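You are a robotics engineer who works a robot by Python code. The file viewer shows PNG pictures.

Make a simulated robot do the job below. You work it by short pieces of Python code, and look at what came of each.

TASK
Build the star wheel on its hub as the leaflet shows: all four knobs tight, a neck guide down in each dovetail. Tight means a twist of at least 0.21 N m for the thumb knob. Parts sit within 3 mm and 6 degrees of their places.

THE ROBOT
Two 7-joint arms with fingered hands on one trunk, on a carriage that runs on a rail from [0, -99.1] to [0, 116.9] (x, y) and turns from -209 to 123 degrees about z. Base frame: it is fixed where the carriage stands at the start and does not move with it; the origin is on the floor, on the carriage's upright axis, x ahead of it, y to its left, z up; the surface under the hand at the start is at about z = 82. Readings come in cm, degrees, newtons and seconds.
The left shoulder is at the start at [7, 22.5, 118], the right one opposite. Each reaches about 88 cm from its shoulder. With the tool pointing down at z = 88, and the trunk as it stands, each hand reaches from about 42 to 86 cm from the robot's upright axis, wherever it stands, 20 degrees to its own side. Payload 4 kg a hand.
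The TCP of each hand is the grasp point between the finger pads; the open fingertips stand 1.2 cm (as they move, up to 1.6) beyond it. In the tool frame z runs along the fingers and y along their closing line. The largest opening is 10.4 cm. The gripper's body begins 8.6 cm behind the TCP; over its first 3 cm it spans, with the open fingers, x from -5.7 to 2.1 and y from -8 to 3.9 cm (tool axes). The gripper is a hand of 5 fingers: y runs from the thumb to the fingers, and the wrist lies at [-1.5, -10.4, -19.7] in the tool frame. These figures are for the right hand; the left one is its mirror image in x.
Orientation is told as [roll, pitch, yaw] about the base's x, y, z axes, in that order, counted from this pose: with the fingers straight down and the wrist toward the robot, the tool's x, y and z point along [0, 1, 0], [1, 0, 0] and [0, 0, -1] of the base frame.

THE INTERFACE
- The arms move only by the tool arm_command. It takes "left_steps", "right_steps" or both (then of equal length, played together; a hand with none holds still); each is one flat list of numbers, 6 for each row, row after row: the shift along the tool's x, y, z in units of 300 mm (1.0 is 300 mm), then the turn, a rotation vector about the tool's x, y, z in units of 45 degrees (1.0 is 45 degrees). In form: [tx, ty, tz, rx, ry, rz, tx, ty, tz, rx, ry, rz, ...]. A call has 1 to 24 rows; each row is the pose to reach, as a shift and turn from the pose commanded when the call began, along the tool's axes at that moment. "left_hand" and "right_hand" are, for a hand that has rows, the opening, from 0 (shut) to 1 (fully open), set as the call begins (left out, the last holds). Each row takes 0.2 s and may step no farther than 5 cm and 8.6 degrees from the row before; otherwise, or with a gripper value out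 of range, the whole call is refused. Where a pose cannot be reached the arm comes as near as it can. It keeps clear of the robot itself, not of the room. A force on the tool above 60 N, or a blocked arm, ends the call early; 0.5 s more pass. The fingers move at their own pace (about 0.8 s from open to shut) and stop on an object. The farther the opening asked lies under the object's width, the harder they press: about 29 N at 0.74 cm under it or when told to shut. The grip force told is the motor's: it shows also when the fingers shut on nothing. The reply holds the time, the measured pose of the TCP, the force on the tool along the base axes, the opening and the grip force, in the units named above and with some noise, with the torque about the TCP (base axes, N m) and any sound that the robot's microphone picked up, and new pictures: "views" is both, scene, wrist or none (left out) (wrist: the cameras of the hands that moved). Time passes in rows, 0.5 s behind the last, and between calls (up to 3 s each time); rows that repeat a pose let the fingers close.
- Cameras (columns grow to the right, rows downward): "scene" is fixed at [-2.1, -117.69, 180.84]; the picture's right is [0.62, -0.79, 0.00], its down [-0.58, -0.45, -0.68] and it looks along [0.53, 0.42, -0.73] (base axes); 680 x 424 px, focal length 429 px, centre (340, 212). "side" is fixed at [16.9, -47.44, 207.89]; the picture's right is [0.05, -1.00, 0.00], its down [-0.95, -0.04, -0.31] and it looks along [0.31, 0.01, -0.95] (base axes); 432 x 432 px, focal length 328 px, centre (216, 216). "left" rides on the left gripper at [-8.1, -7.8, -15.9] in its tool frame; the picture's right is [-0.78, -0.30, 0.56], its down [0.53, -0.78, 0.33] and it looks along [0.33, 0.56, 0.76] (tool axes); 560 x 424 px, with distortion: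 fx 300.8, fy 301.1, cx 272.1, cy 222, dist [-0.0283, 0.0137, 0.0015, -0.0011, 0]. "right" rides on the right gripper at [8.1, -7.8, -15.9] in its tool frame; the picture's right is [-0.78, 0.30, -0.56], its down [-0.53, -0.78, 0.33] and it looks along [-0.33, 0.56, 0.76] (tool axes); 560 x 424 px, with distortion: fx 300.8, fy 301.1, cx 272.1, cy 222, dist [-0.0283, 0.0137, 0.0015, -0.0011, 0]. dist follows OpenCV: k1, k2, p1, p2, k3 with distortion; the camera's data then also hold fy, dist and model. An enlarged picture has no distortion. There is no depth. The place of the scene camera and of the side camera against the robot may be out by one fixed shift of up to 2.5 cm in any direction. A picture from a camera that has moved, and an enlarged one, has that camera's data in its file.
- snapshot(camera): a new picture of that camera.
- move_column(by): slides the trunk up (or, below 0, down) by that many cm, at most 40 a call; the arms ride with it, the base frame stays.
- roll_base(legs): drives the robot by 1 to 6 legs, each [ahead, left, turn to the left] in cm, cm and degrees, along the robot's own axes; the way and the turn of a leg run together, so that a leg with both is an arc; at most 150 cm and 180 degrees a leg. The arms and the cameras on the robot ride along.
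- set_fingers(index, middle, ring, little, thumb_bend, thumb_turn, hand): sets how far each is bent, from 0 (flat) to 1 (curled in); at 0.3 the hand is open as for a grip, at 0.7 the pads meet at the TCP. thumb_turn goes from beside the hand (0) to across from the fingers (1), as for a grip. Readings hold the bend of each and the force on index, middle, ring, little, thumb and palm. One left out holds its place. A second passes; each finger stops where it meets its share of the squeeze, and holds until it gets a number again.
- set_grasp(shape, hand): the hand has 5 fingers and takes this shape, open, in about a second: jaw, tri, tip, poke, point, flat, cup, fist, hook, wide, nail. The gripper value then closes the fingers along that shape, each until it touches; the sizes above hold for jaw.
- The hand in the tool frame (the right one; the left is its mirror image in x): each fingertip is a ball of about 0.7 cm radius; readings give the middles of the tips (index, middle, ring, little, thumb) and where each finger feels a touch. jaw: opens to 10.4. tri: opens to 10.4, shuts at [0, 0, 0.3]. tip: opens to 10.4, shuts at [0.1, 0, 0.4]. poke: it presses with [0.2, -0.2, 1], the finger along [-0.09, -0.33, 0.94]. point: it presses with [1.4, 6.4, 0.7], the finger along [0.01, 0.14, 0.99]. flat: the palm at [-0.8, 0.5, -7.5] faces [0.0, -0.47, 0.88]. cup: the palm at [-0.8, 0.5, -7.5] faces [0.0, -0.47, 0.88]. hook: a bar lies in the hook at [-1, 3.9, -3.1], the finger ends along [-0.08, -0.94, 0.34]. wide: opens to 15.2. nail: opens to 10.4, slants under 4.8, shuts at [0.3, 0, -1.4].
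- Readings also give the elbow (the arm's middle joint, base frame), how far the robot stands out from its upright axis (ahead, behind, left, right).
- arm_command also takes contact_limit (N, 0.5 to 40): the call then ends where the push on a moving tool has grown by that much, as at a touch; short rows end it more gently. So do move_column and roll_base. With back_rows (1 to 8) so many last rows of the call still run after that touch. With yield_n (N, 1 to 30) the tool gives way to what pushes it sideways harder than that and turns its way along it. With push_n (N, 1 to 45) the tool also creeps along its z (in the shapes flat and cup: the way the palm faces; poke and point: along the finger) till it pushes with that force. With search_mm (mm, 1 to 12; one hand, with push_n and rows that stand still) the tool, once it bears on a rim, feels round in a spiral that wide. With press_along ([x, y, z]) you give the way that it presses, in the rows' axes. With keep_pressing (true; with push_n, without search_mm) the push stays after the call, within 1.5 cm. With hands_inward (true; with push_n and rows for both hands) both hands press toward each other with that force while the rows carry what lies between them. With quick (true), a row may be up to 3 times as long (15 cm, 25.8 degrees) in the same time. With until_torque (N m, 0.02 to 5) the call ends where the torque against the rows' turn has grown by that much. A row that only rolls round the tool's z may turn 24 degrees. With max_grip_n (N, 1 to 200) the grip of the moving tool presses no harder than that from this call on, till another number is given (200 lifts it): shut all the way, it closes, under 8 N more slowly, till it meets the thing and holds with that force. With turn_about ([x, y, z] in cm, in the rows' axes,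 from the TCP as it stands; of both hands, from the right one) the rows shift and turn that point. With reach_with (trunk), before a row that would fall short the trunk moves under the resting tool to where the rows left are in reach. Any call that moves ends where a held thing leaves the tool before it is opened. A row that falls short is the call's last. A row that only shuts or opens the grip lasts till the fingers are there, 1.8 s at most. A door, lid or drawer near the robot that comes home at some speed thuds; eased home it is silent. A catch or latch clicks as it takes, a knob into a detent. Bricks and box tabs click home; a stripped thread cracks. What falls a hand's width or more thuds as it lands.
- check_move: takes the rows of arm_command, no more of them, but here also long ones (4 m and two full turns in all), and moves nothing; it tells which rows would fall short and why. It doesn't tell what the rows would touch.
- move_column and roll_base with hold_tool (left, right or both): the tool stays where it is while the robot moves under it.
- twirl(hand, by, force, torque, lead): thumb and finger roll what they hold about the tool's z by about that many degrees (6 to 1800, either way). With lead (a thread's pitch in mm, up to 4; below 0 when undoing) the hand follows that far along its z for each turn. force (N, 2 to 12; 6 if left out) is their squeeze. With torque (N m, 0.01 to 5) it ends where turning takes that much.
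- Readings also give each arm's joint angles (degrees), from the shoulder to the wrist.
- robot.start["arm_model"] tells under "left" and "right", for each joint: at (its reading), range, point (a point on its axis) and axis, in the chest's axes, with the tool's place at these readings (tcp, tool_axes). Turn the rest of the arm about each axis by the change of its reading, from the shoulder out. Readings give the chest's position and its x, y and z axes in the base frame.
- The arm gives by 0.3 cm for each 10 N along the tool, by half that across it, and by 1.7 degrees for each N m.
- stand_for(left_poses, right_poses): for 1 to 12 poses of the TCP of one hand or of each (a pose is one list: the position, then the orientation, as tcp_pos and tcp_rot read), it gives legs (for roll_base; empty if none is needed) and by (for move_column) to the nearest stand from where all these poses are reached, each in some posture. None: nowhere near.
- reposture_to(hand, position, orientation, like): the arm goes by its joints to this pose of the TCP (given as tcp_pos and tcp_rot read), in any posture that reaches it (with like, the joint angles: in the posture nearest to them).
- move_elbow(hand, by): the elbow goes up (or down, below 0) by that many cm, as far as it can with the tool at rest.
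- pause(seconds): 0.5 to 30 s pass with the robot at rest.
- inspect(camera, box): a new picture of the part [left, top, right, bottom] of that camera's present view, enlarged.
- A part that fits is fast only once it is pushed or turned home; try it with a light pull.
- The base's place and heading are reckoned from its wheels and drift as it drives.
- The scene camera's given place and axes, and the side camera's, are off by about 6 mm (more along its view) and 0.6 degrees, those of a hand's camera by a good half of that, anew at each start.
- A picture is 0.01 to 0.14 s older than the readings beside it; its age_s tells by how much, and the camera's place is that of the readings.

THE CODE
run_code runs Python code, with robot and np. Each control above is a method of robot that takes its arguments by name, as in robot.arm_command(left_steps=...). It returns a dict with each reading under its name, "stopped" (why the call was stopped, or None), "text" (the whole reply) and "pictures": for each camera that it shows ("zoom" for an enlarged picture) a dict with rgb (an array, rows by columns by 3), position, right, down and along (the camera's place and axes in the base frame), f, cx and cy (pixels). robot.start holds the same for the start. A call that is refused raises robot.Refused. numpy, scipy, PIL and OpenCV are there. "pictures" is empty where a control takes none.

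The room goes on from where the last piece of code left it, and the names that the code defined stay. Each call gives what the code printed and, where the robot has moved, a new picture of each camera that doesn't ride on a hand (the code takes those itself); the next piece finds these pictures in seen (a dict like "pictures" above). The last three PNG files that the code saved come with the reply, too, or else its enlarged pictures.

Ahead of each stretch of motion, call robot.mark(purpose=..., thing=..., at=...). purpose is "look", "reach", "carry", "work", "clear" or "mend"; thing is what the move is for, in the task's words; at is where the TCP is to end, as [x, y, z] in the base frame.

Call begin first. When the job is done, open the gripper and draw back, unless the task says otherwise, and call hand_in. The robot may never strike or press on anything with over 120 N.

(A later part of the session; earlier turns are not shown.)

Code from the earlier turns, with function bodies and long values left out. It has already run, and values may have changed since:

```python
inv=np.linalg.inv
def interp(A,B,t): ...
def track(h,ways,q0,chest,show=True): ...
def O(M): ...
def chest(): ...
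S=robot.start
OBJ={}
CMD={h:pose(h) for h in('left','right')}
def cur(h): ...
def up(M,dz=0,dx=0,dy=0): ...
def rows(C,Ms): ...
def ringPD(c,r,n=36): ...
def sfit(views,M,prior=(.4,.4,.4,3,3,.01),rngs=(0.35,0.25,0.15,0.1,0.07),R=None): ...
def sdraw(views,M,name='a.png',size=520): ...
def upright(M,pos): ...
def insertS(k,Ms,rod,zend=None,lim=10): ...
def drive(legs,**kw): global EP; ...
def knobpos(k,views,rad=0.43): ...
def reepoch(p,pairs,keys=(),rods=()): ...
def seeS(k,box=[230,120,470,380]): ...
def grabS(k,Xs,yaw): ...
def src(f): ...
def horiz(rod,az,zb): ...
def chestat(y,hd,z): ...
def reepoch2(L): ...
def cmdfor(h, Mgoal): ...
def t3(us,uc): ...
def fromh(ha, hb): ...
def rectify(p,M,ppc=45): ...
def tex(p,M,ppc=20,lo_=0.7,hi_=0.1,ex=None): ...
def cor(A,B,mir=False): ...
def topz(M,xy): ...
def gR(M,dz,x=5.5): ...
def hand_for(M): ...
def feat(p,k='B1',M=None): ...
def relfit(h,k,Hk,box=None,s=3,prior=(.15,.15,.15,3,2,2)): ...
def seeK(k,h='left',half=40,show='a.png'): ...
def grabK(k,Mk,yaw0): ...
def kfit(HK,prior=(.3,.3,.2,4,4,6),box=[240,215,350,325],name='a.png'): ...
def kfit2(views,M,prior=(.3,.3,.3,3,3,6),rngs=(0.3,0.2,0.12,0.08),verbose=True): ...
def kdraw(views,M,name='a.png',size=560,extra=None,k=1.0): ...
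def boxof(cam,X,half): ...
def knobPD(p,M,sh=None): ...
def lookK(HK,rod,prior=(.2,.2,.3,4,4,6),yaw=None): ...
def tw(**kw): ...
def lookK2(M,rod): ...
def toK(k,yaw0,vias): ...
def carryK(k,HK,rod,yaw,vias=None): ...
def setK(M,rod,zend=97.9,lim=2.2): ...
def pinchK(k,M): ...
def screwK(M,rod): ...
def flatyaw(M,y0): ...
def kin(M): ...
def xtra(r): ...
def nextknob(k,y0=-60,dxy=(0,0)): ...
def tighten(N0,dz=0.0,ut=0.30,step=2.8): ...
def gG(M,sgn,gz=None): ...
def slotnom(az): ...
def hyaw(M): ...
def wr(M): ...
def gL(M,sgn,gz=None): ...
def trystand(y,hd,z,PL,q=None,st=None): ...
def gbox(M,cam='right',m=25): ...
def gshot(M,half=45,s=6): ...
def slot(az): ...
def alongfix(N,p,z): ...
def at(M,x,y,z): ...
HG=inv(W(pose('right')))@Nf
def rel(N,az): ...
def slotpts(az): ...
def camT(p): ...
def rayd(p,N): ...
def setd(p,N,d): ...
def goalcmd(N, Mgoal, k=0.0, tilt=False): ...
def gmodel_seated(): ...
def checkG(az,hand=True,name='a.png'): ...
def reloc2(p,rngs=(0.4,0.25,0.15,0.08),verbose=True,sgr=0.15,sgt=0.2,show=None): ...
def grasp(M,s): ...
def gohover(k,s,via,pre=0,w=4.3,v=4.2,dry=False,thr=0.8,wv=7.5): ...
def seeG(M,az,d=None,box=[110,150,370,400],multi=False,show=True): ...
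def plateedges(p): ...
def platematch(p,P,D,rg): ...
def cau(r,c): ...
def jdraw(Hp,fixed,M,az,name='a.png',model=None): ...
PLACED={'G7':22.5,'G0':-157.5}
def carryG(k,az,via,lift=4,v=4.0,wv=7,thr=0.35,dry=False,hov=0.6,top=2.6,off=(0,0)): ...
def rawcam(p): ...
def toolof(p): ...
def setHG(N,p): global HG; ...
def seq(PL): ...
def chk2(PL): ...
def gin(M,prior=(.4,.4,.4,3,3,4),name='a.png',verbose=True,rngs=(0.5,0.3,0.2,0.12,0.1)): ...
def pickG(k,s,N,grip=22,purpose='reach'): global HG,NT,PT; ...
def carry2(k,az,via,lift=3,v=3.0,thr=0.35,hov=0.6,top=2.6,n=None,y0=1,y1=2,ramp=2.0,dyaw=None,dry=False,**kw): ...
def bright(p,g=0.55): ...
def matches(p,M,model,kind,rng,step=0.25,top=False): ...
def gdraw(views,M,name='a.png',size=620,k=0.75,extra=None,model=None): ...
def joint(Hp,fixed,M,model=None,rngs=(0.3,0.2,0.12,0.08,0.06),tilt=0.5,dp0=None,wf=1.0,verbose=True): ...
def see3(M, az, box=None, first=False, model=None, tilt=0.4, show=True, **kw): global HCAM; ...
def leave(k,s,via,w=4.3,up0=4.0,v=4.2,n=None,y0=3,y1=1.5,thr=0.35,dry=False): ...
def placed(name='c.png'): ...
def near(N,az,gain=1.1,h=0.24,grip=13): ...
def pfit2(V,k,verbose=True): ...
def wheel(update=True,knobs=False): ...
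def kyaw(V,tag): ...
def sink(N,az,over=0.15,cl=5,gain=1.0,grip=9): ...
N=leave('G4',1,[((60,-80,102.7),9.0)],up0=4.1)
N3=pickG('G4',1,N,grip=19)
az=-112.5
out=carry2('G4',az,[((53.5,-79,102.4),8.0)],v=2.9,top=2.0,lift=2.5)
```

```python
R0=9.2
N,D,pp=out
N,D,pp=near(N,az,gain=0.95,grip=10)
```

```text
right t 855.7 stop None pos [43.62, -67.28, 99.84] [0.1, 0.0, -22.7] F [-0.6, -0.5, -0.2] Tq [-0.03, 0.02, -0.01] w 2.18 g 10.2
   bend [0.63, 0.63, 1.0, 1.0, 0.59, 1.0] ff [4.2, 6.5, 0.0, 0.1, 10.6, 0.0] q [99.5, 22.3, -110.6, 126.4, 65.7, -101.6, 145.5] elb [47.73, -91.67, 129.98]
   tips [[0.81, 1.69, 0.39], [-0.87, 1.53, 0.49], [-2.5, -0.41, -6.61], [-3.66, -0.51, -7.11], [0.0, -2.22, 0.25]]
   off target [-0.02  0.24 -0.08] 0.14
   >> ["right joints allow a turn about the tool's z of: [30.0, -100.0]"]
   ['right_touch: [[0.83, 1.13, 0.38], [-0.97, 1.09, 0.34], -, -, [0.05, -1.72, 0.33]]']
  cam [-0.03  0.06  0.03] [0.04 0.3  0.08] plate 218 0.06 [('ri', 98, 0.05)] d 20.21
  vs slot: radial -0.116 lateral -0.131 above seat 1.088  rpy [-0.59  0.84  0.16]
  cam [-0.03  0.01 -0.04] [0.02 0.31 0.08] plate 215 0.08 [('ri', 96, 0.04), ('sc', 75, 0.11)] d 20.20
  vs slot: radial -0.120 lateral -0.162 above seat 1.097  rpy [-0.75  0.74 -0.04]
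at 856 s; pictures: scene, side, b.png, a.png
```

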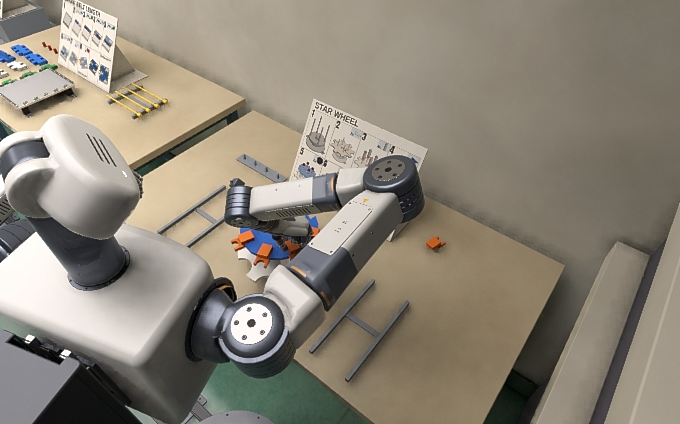

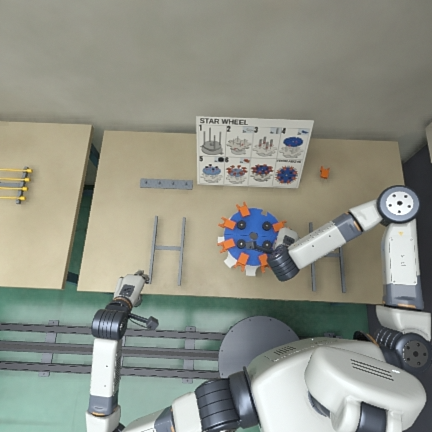

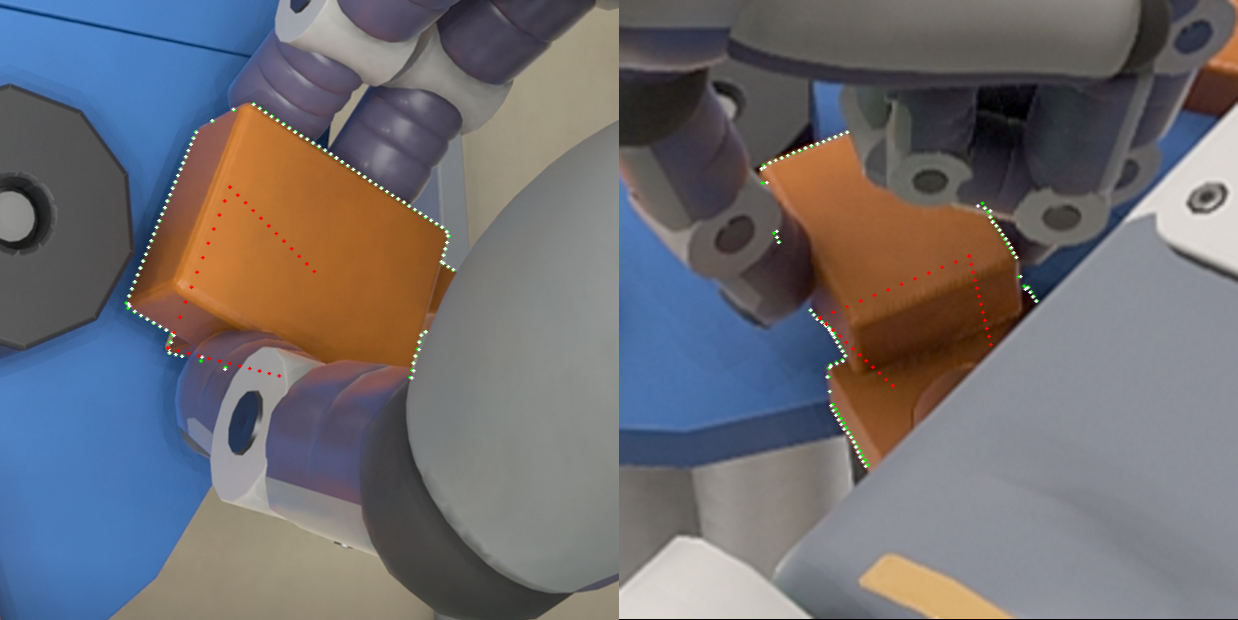

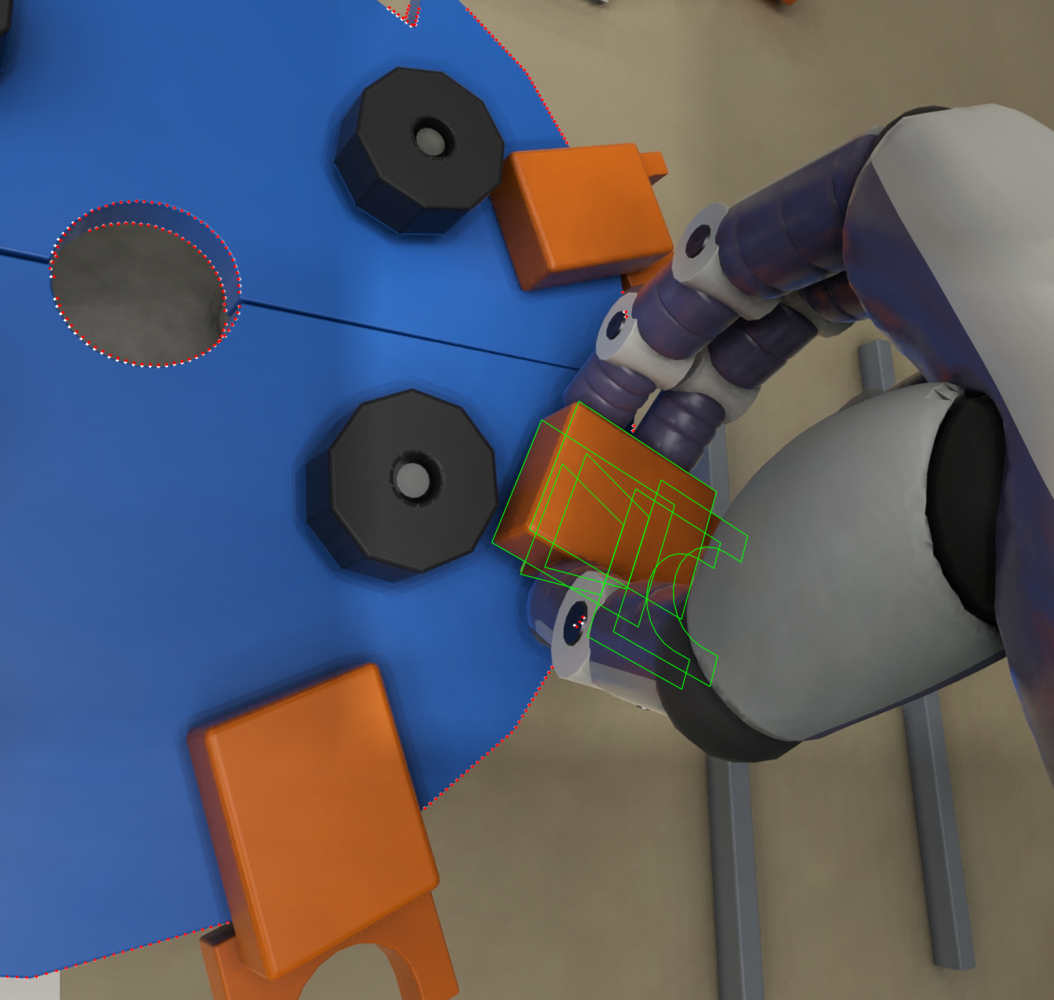

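```python
N,D,pp=sink(N,az,gain=0.95,cl=4)
```

```text
right t 857.9 stop None pos [43.72, -67.59, 98.73] [0.1, -0.1, -22.7] F [-0.2, 0.2, 2.1] Tq [0.0, -0.03, -0.01] w 2.13 g 8.7
   bend [0.65, 0.66, 1.0, 1.0, 0.61, 1.0] ff [2.5, 4.6, 0.0, 0.0, 7.3, 0.0] q [98.2, 22.5, -111.8, 126.2, 63.8, -101.1, 145.8] elb [47.62, -91.79, 129.05]
   tips [[0.91, 1.4, 0.36], [-0.92, 1.4, 0.33], [-2.5, -0.41, -6.61], [-3.66, -0.51, -7.11], [0.01, -1.91, 0.23]]
   off target [-0.02  0.01  0.08] 0.13
   >> ["right joints allow a turn about the tool's z of: [30.0, -100.0]"]
   ['right_touch: [[0.82, 1.18, 0.34], [-0.72, 1.11, 0.58], -, -, [0.06, -1.7, 0.19]]']
  rows 9 went down 1.11 of 1.10
  cam [-0.08  0.09  0.01] [-0.01  0.32 -0.02] plate 189 0.08 [('ri', 88, 0.08)] d 20.26
  vs slot: radial 0.121 lateral 0.055 above seat -0.082  rpy [-1.32  0.97  0.02]
  cam [-0.1   0.07 -0.09] [-0.02  0.35 -0.02] plate 183 0.06 [('ri', 78, 0.07), ('sc', 55, 0.11)] d 20.16
  vs slot: radial 0.065 lateral -0.019 above seat 0.010  rpy [-1.6   1.23 -0.21]
at 858 s; pictures: scene, side, b.png, a.png
```

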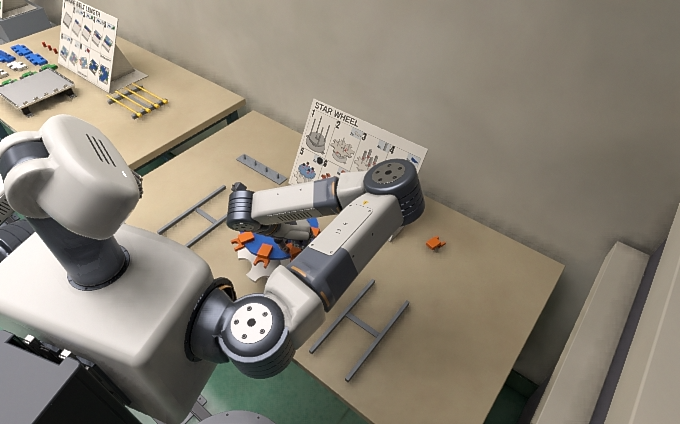

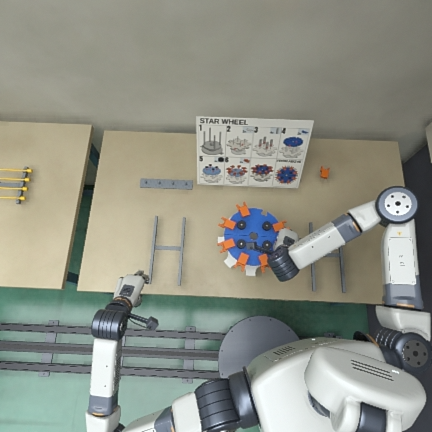

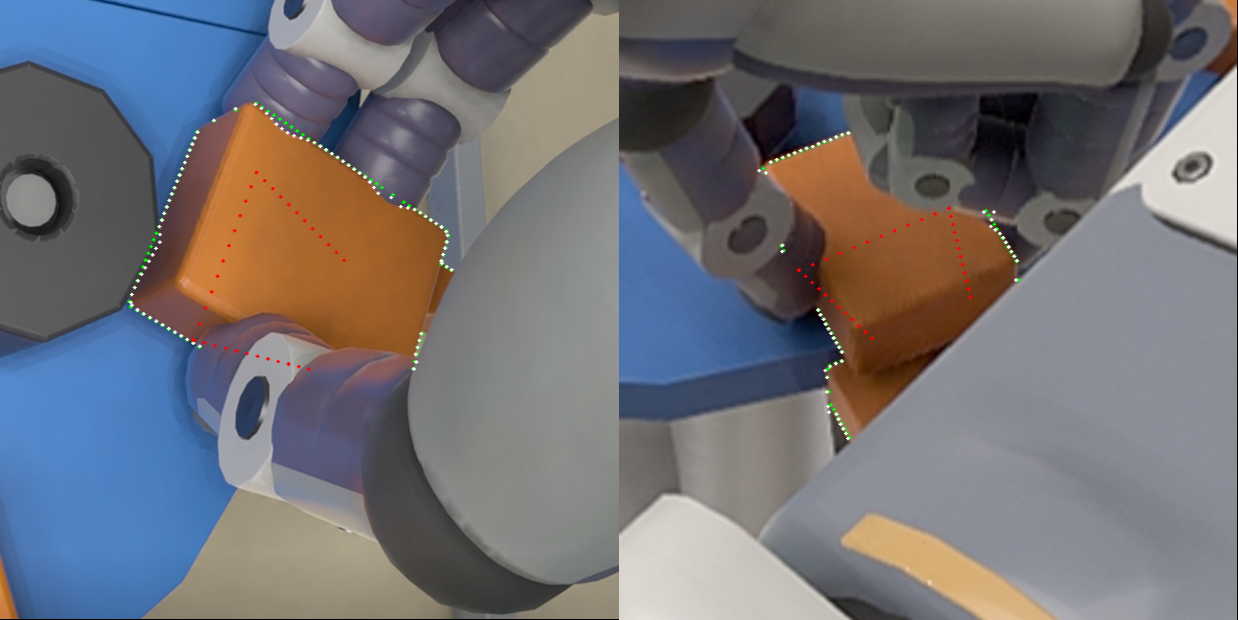

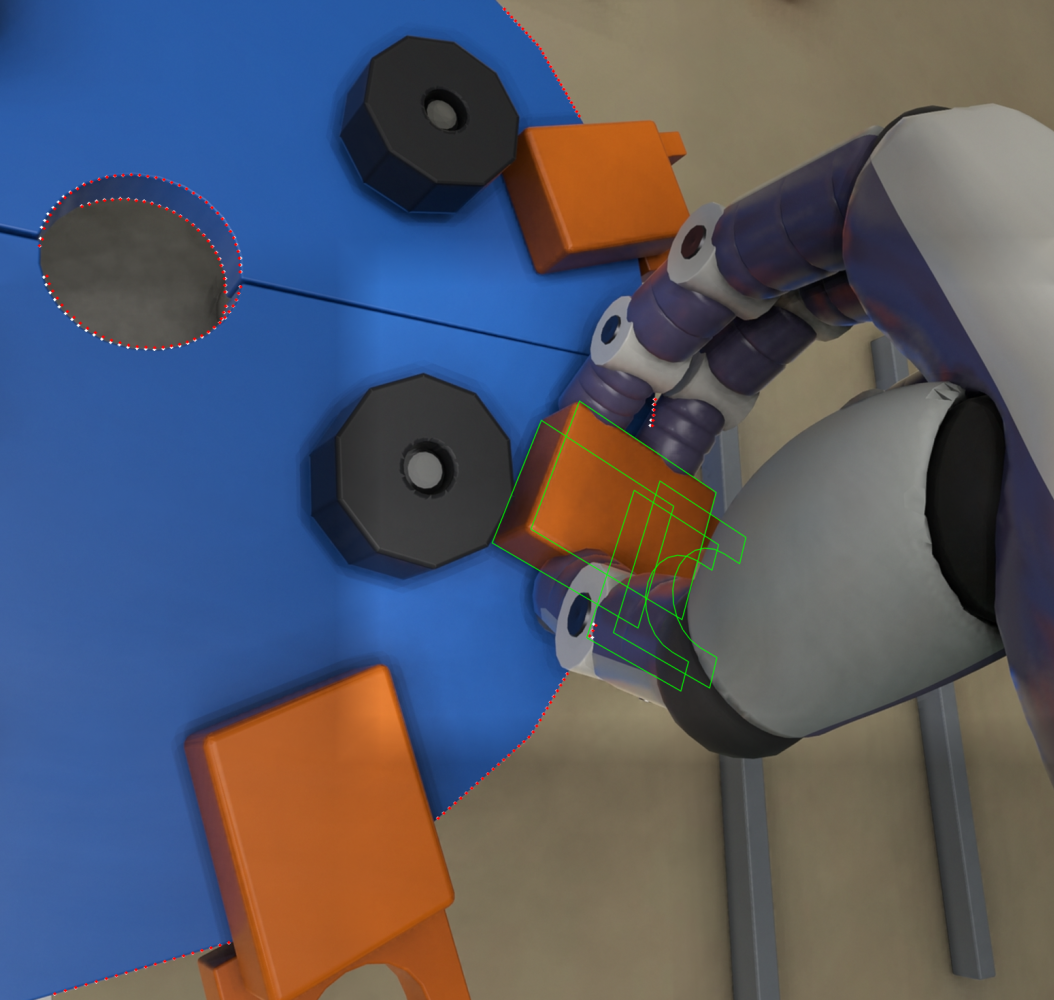

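```python
OBJ['G4']=slot(az); PLACED['G4']=az
N=leave('G3',2,[((62,-82,102.2),10.0)],up0=3.8,w=5.1)
if N is not None: V=wheel(); o=placed(); kyaw(V,'now')
```

```text
18 max turn 0.9 [(1.38, 'G4', 0, [-0.0, -3.2, 0.2]), (1.9, 'G1', 0, [0.7, 3.2, 0.4]), (2.09, 'K1', 0, [-0.0, -3.2, 0.2]), (2.37, 'G3', 32, [-1.0, 3.2, 0.4]), (2.37, 'G3', 27, [-1.0, 3.2, 0.4])]
right t 862.6 stop None pos [78.94, -89.83, 87.59] [-0.1, 0.0, -14.0] F [-0.4, 0.4, -0.6] Tq [0.01, -0.02, -0.01] w 5.0 g 0.1
   bend [0.51, 0.51, 0.95, 0.96, 0.5, 1.0] ff [0.0, 0.1, 0.0, 0.0, 0.0, 0.0] q [86.5, 43.9, -118.9, 65.5, 58.9, -44.0, 78.5] elb [44.99, -104.18, 122.4]
   tips [[0.86, 3.18, 0.43], [-0.85, 3.29, 0.32], [-2.49, -0.72, -5.6], [-3.64, -0.83, -6.17], [0.02, -3.36, 0.18]]
   off target [-0.01  0.03  0.11] 0.2
   >> ["right joints allow a turn about the tool's z of: [60.0, -30.0]"]
[ 78.8  -90.27  82.09  -0.03  -0.01 -14.02] [('ri', 188, 0.07)]
  vs map [-0.03 -0.29 -0.08] tool by picture [ 78.85 -90.01  87.46] by reading [ 78.82 -89.94  87.59]
B1 [ 46.99 -59.04  97.56   0.08   0.18 179.55] -> [ 46.99 -59.04  97.56   0.06   0.13 179.56] [220, 249]
B2 [ 47.01 -58.99  97.55  -0.05   0.13  -0.81] -> [ 47.01 -59.    97.56  -0.05   0.19  -0.77] [234, 246]
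G7 22.5 2  vs slot: radial 0.042 lateral 0.011 above seat 0.041  rpy [ 0.29  0.58 -0.08]
G0 -157.5 2  vs slot: radial -0.056 lateral -0.023 above seat 0.012  rpy [ 0.06  0.44 -0.81]
G1 -67.5 2  vs slot: radial -0.056 lateral -0.061 above seat 0.014  rpy [ 0.04  0.34 -0.26]
G5 67.5 2  vs slot: radial -0.000 lateral 0.048 above seat 0.001  rpy [-0.2   0.58  0.01]
G6 157.5 2  vs slot: radial -0.073 lateral -0.057 above seat 0.014  rpy [0.05 0.4  0.24]
G2 112.5 2  vs slot: radial 0.083 lateral -0.041 above seat 0.013  rpy [-0.    0.31  0.21]
G4 -112.5 2  vs slot: radial 0.087 lateral 0.024 above seat 0.042  rpy [-0.01  1.3   0.08]
now [('K1', np.float64(6.5), np.float64(97.59)), ('K2', np.float64(32.0), np.float64(97.59)), ('K3', np.float64(5.6), np.float64(97.58)), ('K4', np.float64(-0.9), np.float64(97.59))]
at 863 s; pictures: scene, side, a.png, c.png
```

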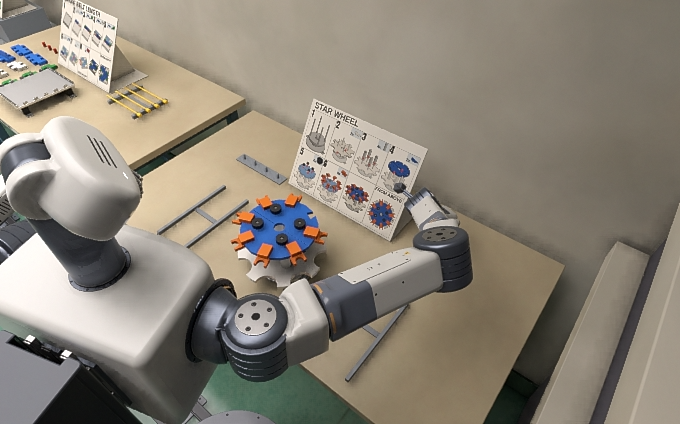

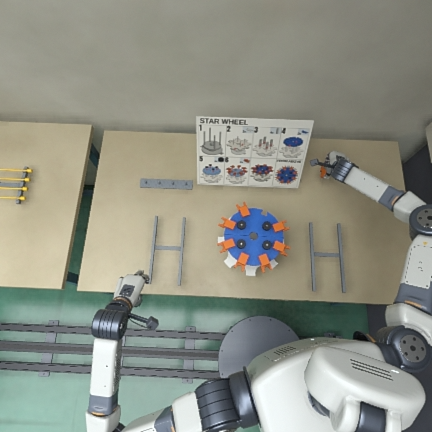

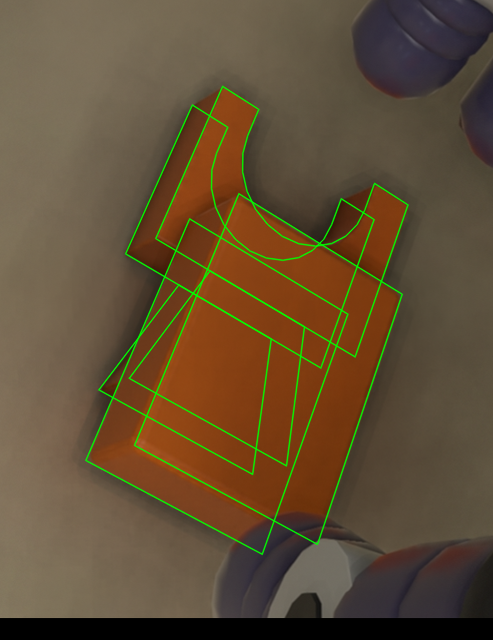

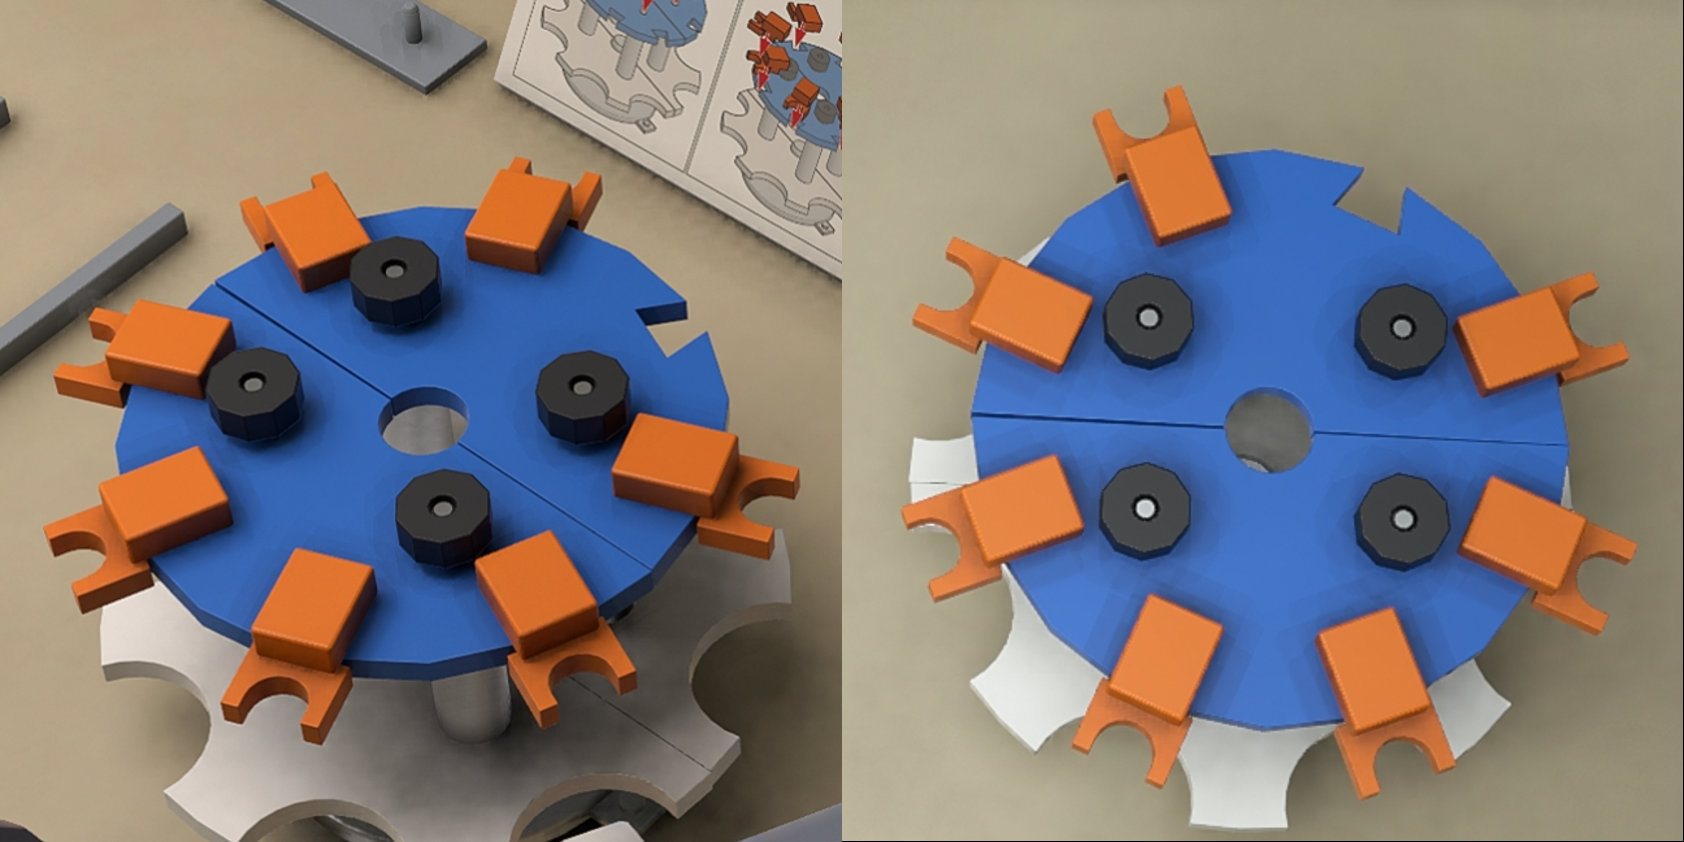

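```python
N3=pickG('G3',2,up(N,0.1),grip=19)
az=-22.5
if N3 is not None:
    tgt=up(slot(az),1.5)@inv(HG)
    print(robot.check_move(right_steps=rows(CMD['right'],[O(up(cur('right'),3)),O(at(interp(cur('right'),tgt,0.6),63,-72,102)),O(up(tgt,2)),O(tgt),O(up(tgt,-1.5)),O(up(tgt,3))]))['text'])
```

```text
>> ["right joints allow a turn about the tool's z of: [60.0, -20.0]"]
  at [79.0, -90.24, 84.22] [-0.1, -0.4, -13.9] [0.1, 0.2, 1.3] None
[ 78.7  -90.25  81.99   0.04  -0.12 -13.94] [('ri', 170, 0.07)]
  in tool [ 0.05 -0.04  2.04]
  err [ 0.05 -0.04  0.02]
right t 866.6 stop None pos [78.97, -90.21, 84.27] [-0.1, -0.4, -13.9] F [-0.1, -0.2, 3.9] Tq [0.0, -0.08, 0.05] w 2.68 g 18.5
   bend [0.63, 0.63, 0.98, 0.99, 0.55, 1.0] ff [12.2, 8.6, 0.0, 0.0, 18.2, 0.0] q [82.9, 41.9, -120.2, 61.5, 57.7, -40.2, 80.6] elb [45.38, -103.2, 120.56]
   tips [[0.94, 1.62, 0.41], [-0.89, 1.71, 0.29], [-2.45, -0.72, -5.99], [-3.53, -0.83, -6.53], [-0.01, -2.89, 0.27]]
   off target [ 0.02 -0.02  0.12] 0.27
   >> ["right joints allow a turn about the tool's z of: [60.0, -20.0]"]
   ['right_touch: [[0.86, 1.34, 0.64], [-0.85, 1.29, 0.33], -, -, [0.04, -2.37, 0.27]]']
[ 78.34 -90.11  81.95   0.67  -0.42 -12.26] [('ri', 139, 0.05)]
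  in tool [ 0.01 -0.47  2.13]
  free d 19.97  table d 19.73
  HG [ 0.01 -0.47  2.13]
every row is in reach
right fingertips at the last pose, as now bent (base frame): [[57.9, -62.6, 102.9], [57.2, -64.3, 103.0], [54.4, -64.7, 109.3], [53.8, -65.5, 109.9], [53.4, -61.5, 103.0]]
at 867 s; pictures: scene, side, a.png
```

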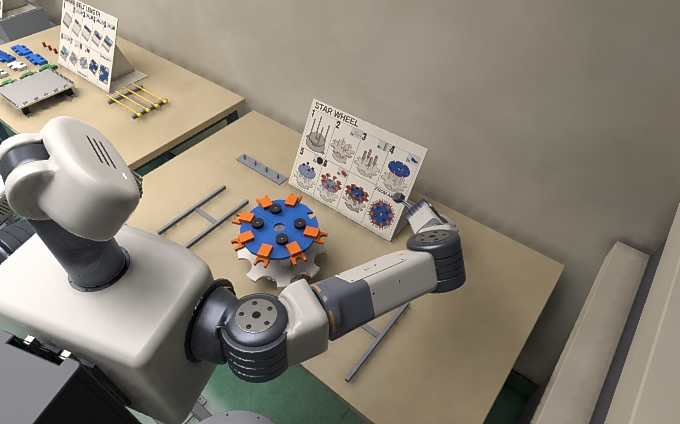

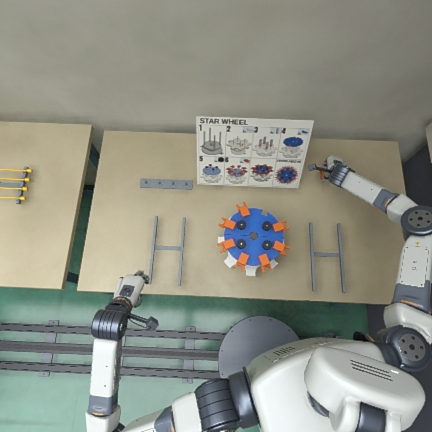

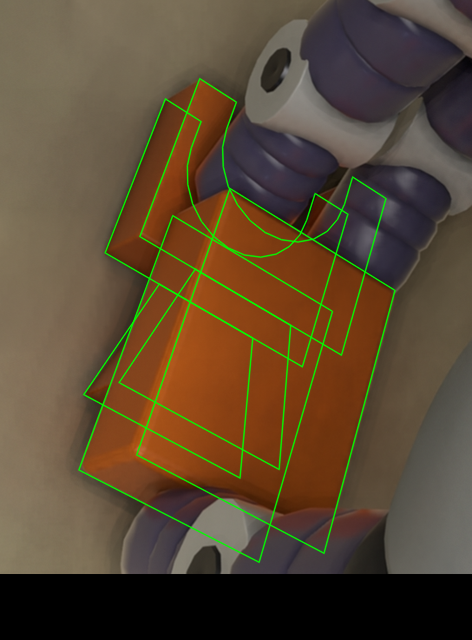

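```python
BOX=[70,150,380,424]
out=carry2('G3',az,[((63.5,-72,102.0),7.0)],v=2.9,top=1.8,lift=2.5)
```

```text
21 max turn 0.7 [(0.62, 'B2', 38, [-0.9, 0.4, 2.1]), (1.42, 'K2', 38, [-1.4, -2.2, 0.8]), (2.57, 'rodFR', 38, [-1.4, -2.2, 0.8]), (3.06, 'leaf', 8, [1.8, 3.2, 1.9]), (3.17, 'S1', 38, [-1.0, -2.2, 1.2])]
right t 871.9 stop None pos [56.17, -62.78, 100.24] [0.2, -0.1, -24.9] F [0.6, -0.2, -1.1] Tq [0.02, 0.03, -0.04] w 2.63 g 18.3
   bend [0.62, 0.63, 1.0, 1.0, 0.55, 1.0] ff [10.0, 9.0, 0.0, 0.0, 19.1, 0.0] q [99.9, 19.6, -111.2, 100.6, 65.2, -92.0, 126.3] elb [47.43, -90.15, 130.15]
   tips [[0.94, 1.62, 0.41], [-0.89, 1.72, 0.39], [-2.57, -0.49, -6.5], [-3.73, -0.55, -7.01], [-0.13, -2.81, 0.35]]
   off target [ 0.2  -0.04 -0.03] 0.26
   >> ["right joints allow a turn about the tool's z of: [70.0, -90.0]"]
   ['right_touch: [[0.9, 1.15, 0.37], [-0.92, 1.33, 0.3], -, -, [-0.07, -2.43, 0.28]]']
  cam [ 0.01  0.01 -0.03] [-0.03  0.16  0.16] plate 110 0.02 [('ri', 146, 0.08)] d 19.95
  vs slot: radial -0.056 lateral 0.249 above seat 1.560  rpy [ 0.6   0.03 -0.02]
  cam [ 0.01  0.02 -0.08] [-0.01  0.15  0.16] plate 111 0.03 [('ri', 145, 0.08), ('sc', 133, 0.22)] d 19.96
  vs slot: radial -0.055 lateral 0.239 above seat 1.549  rpy [ 0.7   0.26 -0.25]
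at 872 s; pictures: scene, side, b.png, a.png
```

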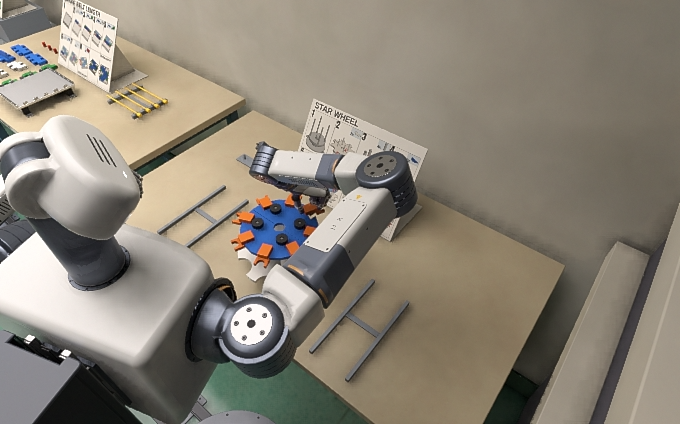

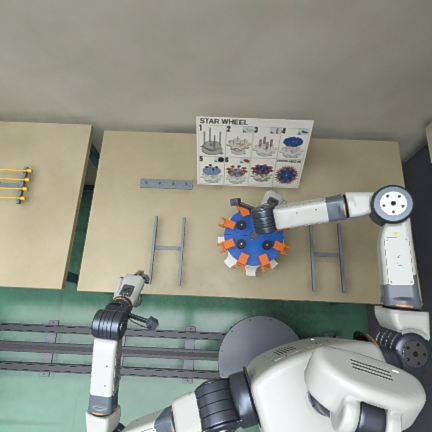

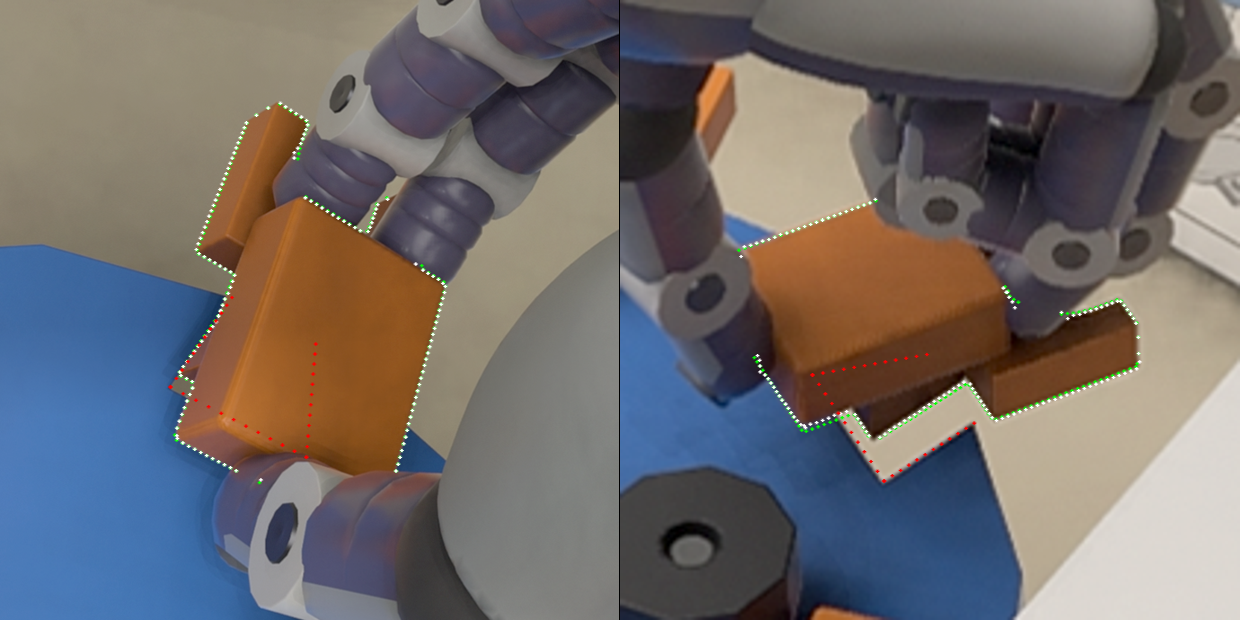

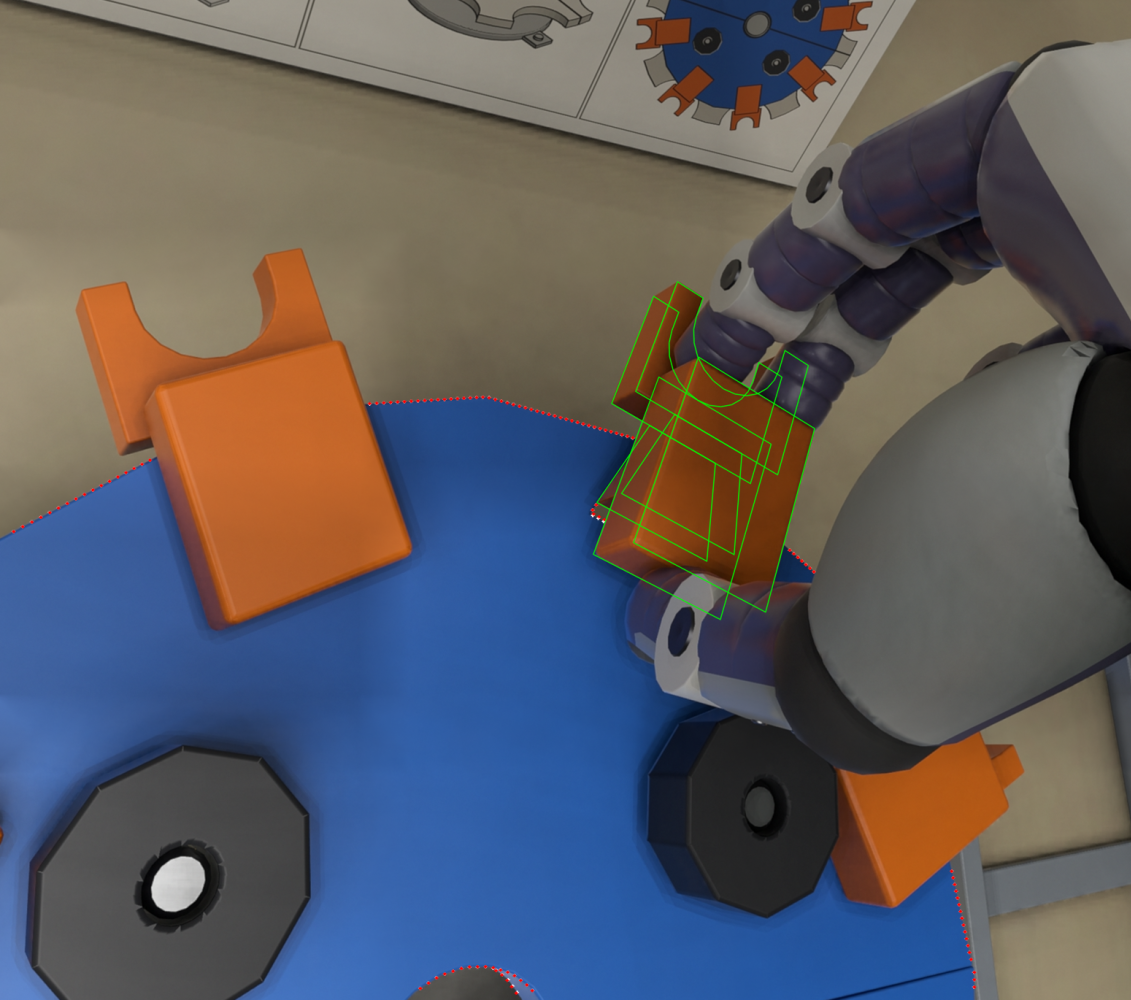

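```python
N,D,pp=out
N,D,pp=near(N,az,gain=0.9,grip=10)
```

```text
right t 872.9 stop None pos [56.07, -62.79, 99.91] [0.2, -0.1, -24.9] F [0.3, 0.1, -0.6] Tq [-0.02, -0.01, -0.03] w 2.69 g 9.8
   bend [0.62, 0.62, 1.0, 1.0, 0.57, 1.0] ff [5.0, 5.7, 0.1, 0.1, 10.8, 0.0] q [99.6, 19.8, -111.4, 100.8, 64.8, -91.8, 126.5] elb [47.11, -90.45, 129.97]
   tips [[0.94, 1.62, 0.41], [-0.77, 1.73, 0.44], [-2.58, -0.4, -6.49], [-3.73, -0.55, -7.01], [-0.11, -2.93, 0.33]]
   off target [0.07 0.18 0.05] 0.23
   >> ["right joints allow a turn about the tool's z of: [70.0, -90.0]"]
   ['right_touch: [[0.9, 1.19, 0.4], [-0.8, 1.29, 0.41], -, -, [-0.19, -2.44, 0.3]]']
  cam [ 0.01  0.02 -0.02] [-0.09  0.23  0.1 ] plate 102 0.03 [('ri', 146, 0.05)] d 19.95
  vs slot: radial -0.020 lateral 0.115 above seat 1.200  rpy [0.83 0.11 1.65]
  cam [ 0.02  0.03 -0.07] [-0.08  0.22  0.1 ] plate 104 0.02 [('ri', 144, 0.06), ('sc', 137, 0.22)] d 19.97
  vs slot: radial -0.014 lateral 0.103 above seat 1.184  rpy [1.   0.3  1.53]
at 873 s; pictures: scene, side, b.png, a.png
```

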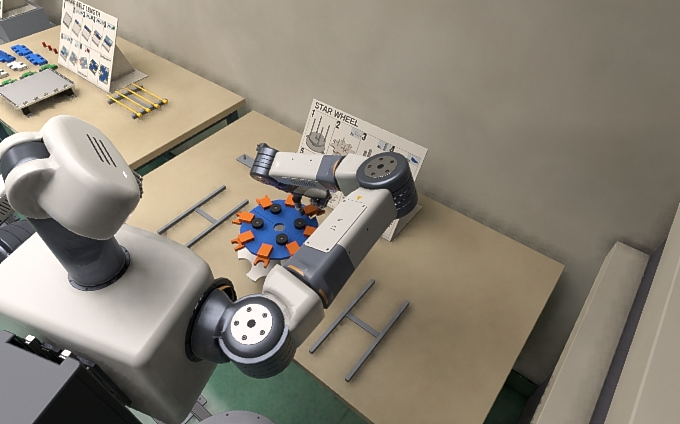

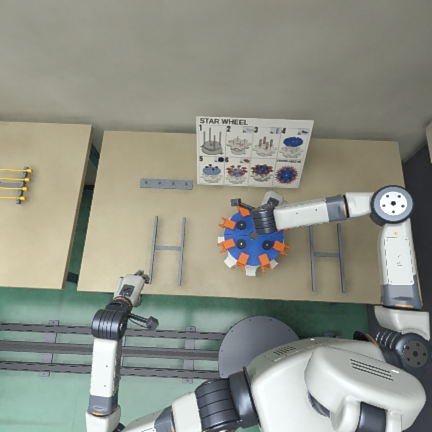

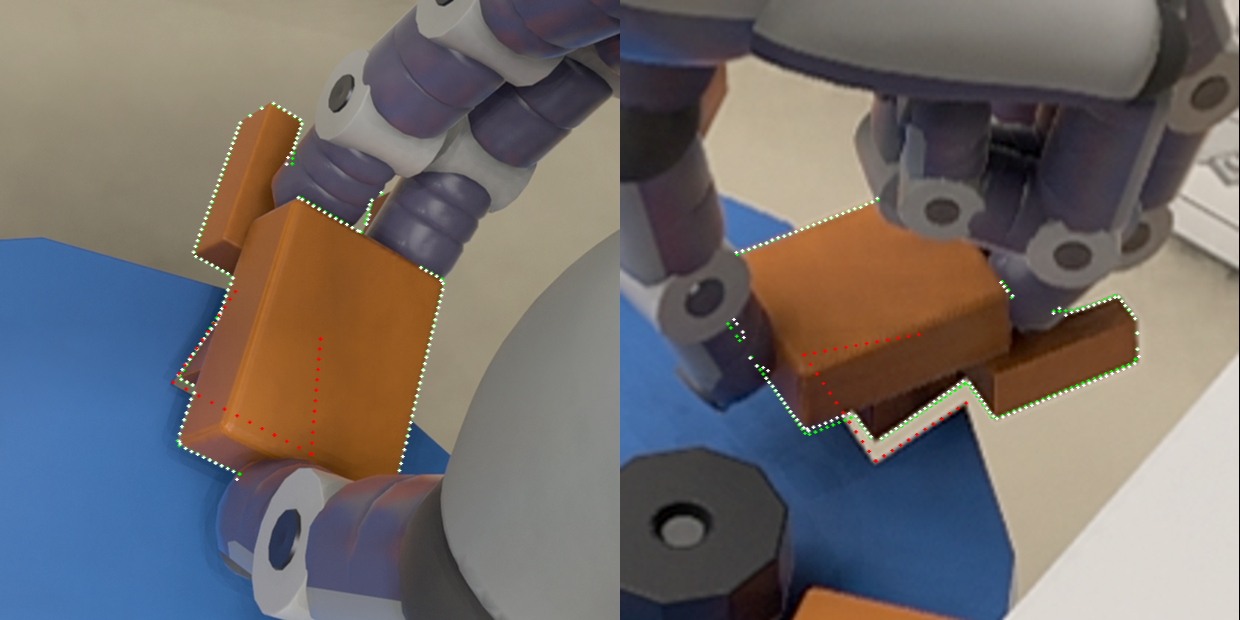

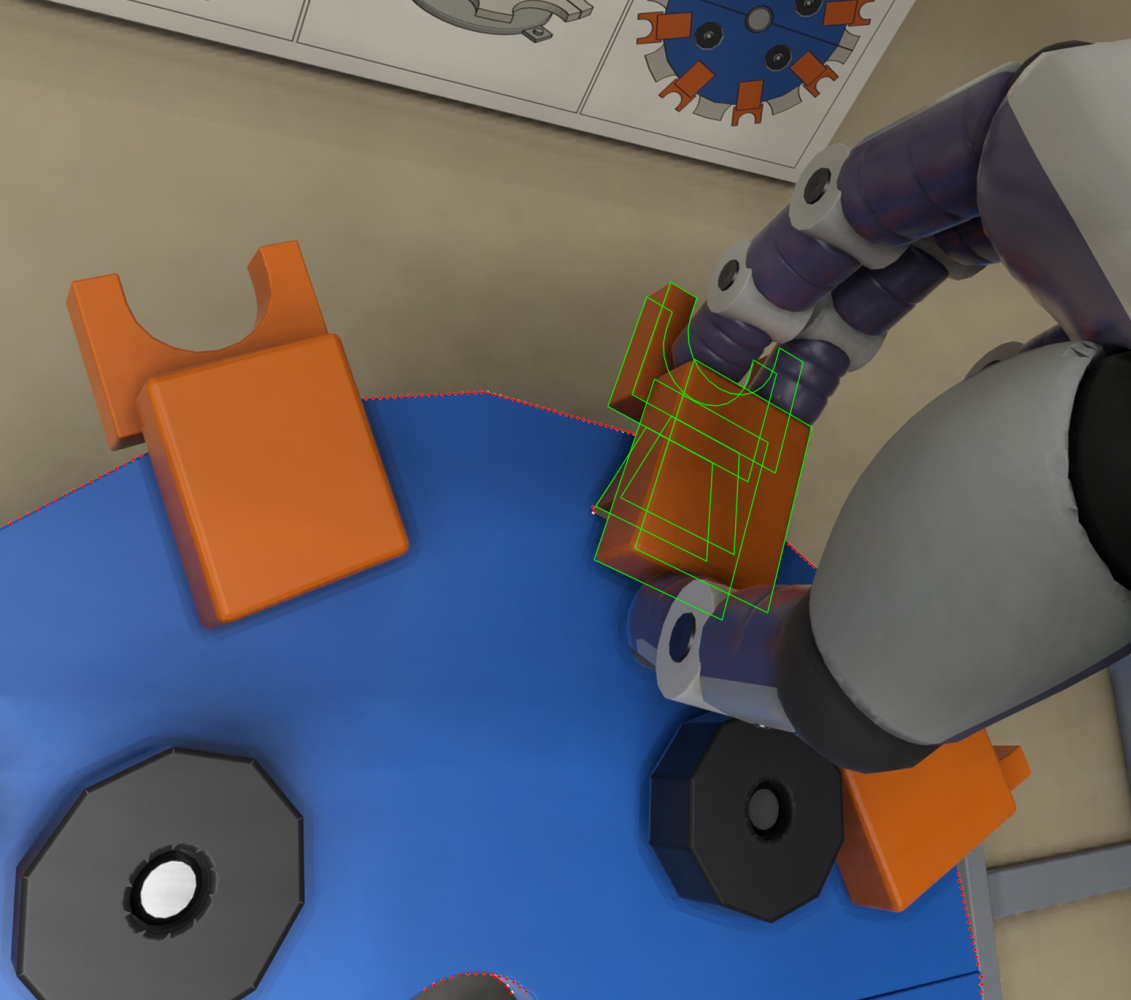

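```python
N,D,pp=sink(N,az,gain=1.0,cl=4)
```

```text
right t 874.9 stop None pos [55.98, -63.03, 98.68] [0.2, -0.2, -26.3] F [0.6, -0.3, 3.4] Tq [-0.03, -0.03, 0.0] w 2.56 g 9.4
   bend [0.63, 0.63, 1.0, 1.0, 0.55, 1.0] ff [4.3, 5.8, 0.0, 0.0, 9.8, 0.1] q [98.2, 19.5, -111.8, 100.3, 64.0, -92.0, 128.2] elb [47.75, -89.86, 129.25]
   tips [[0.94, 1.62, 0.41], [-0.79, 1.58, 0.35], [-2.58, -0.4, -6.49], [-3.56, -0.52, -7.11], [-0.05, -2.64, 0.29]]
   off target [-0.   -0.01  0.14] 0.17
   >> ["right joints allow a turn about the tool's z of: [70.0, -90.0]"]
   ['right_touch: [[0.88, 1.24, 0.41], [-0.79, 1.23, 0.37], -, -, [-0.05, -2.45, 0.3]]']
  rows 9 went down 1.23 of 1.18
  cam [0.01 0.01 0.02] [-0.08  0.11  0.05] plate 83 0.02 [('ri', 136, 0.06)] d 19.93
  vs slot: radial -0.012 lateral -0.001 above seat 0.022  rpy [ 1.13 -0.   -1.57]
  cam [ 0.02  0.02 -0.03] [-0.08  0.1   0.06] plate 85 0.01 [('ri', 133, 0.06), ('sc', 134, 0.23)] d 19.92
  vs slot: radial -0.023 lateral -0.006 above seat 0.033  rpy [ 1.07  0.55 -1.87]
at 875 s; pictures: scene, side, b.png, a.png
```

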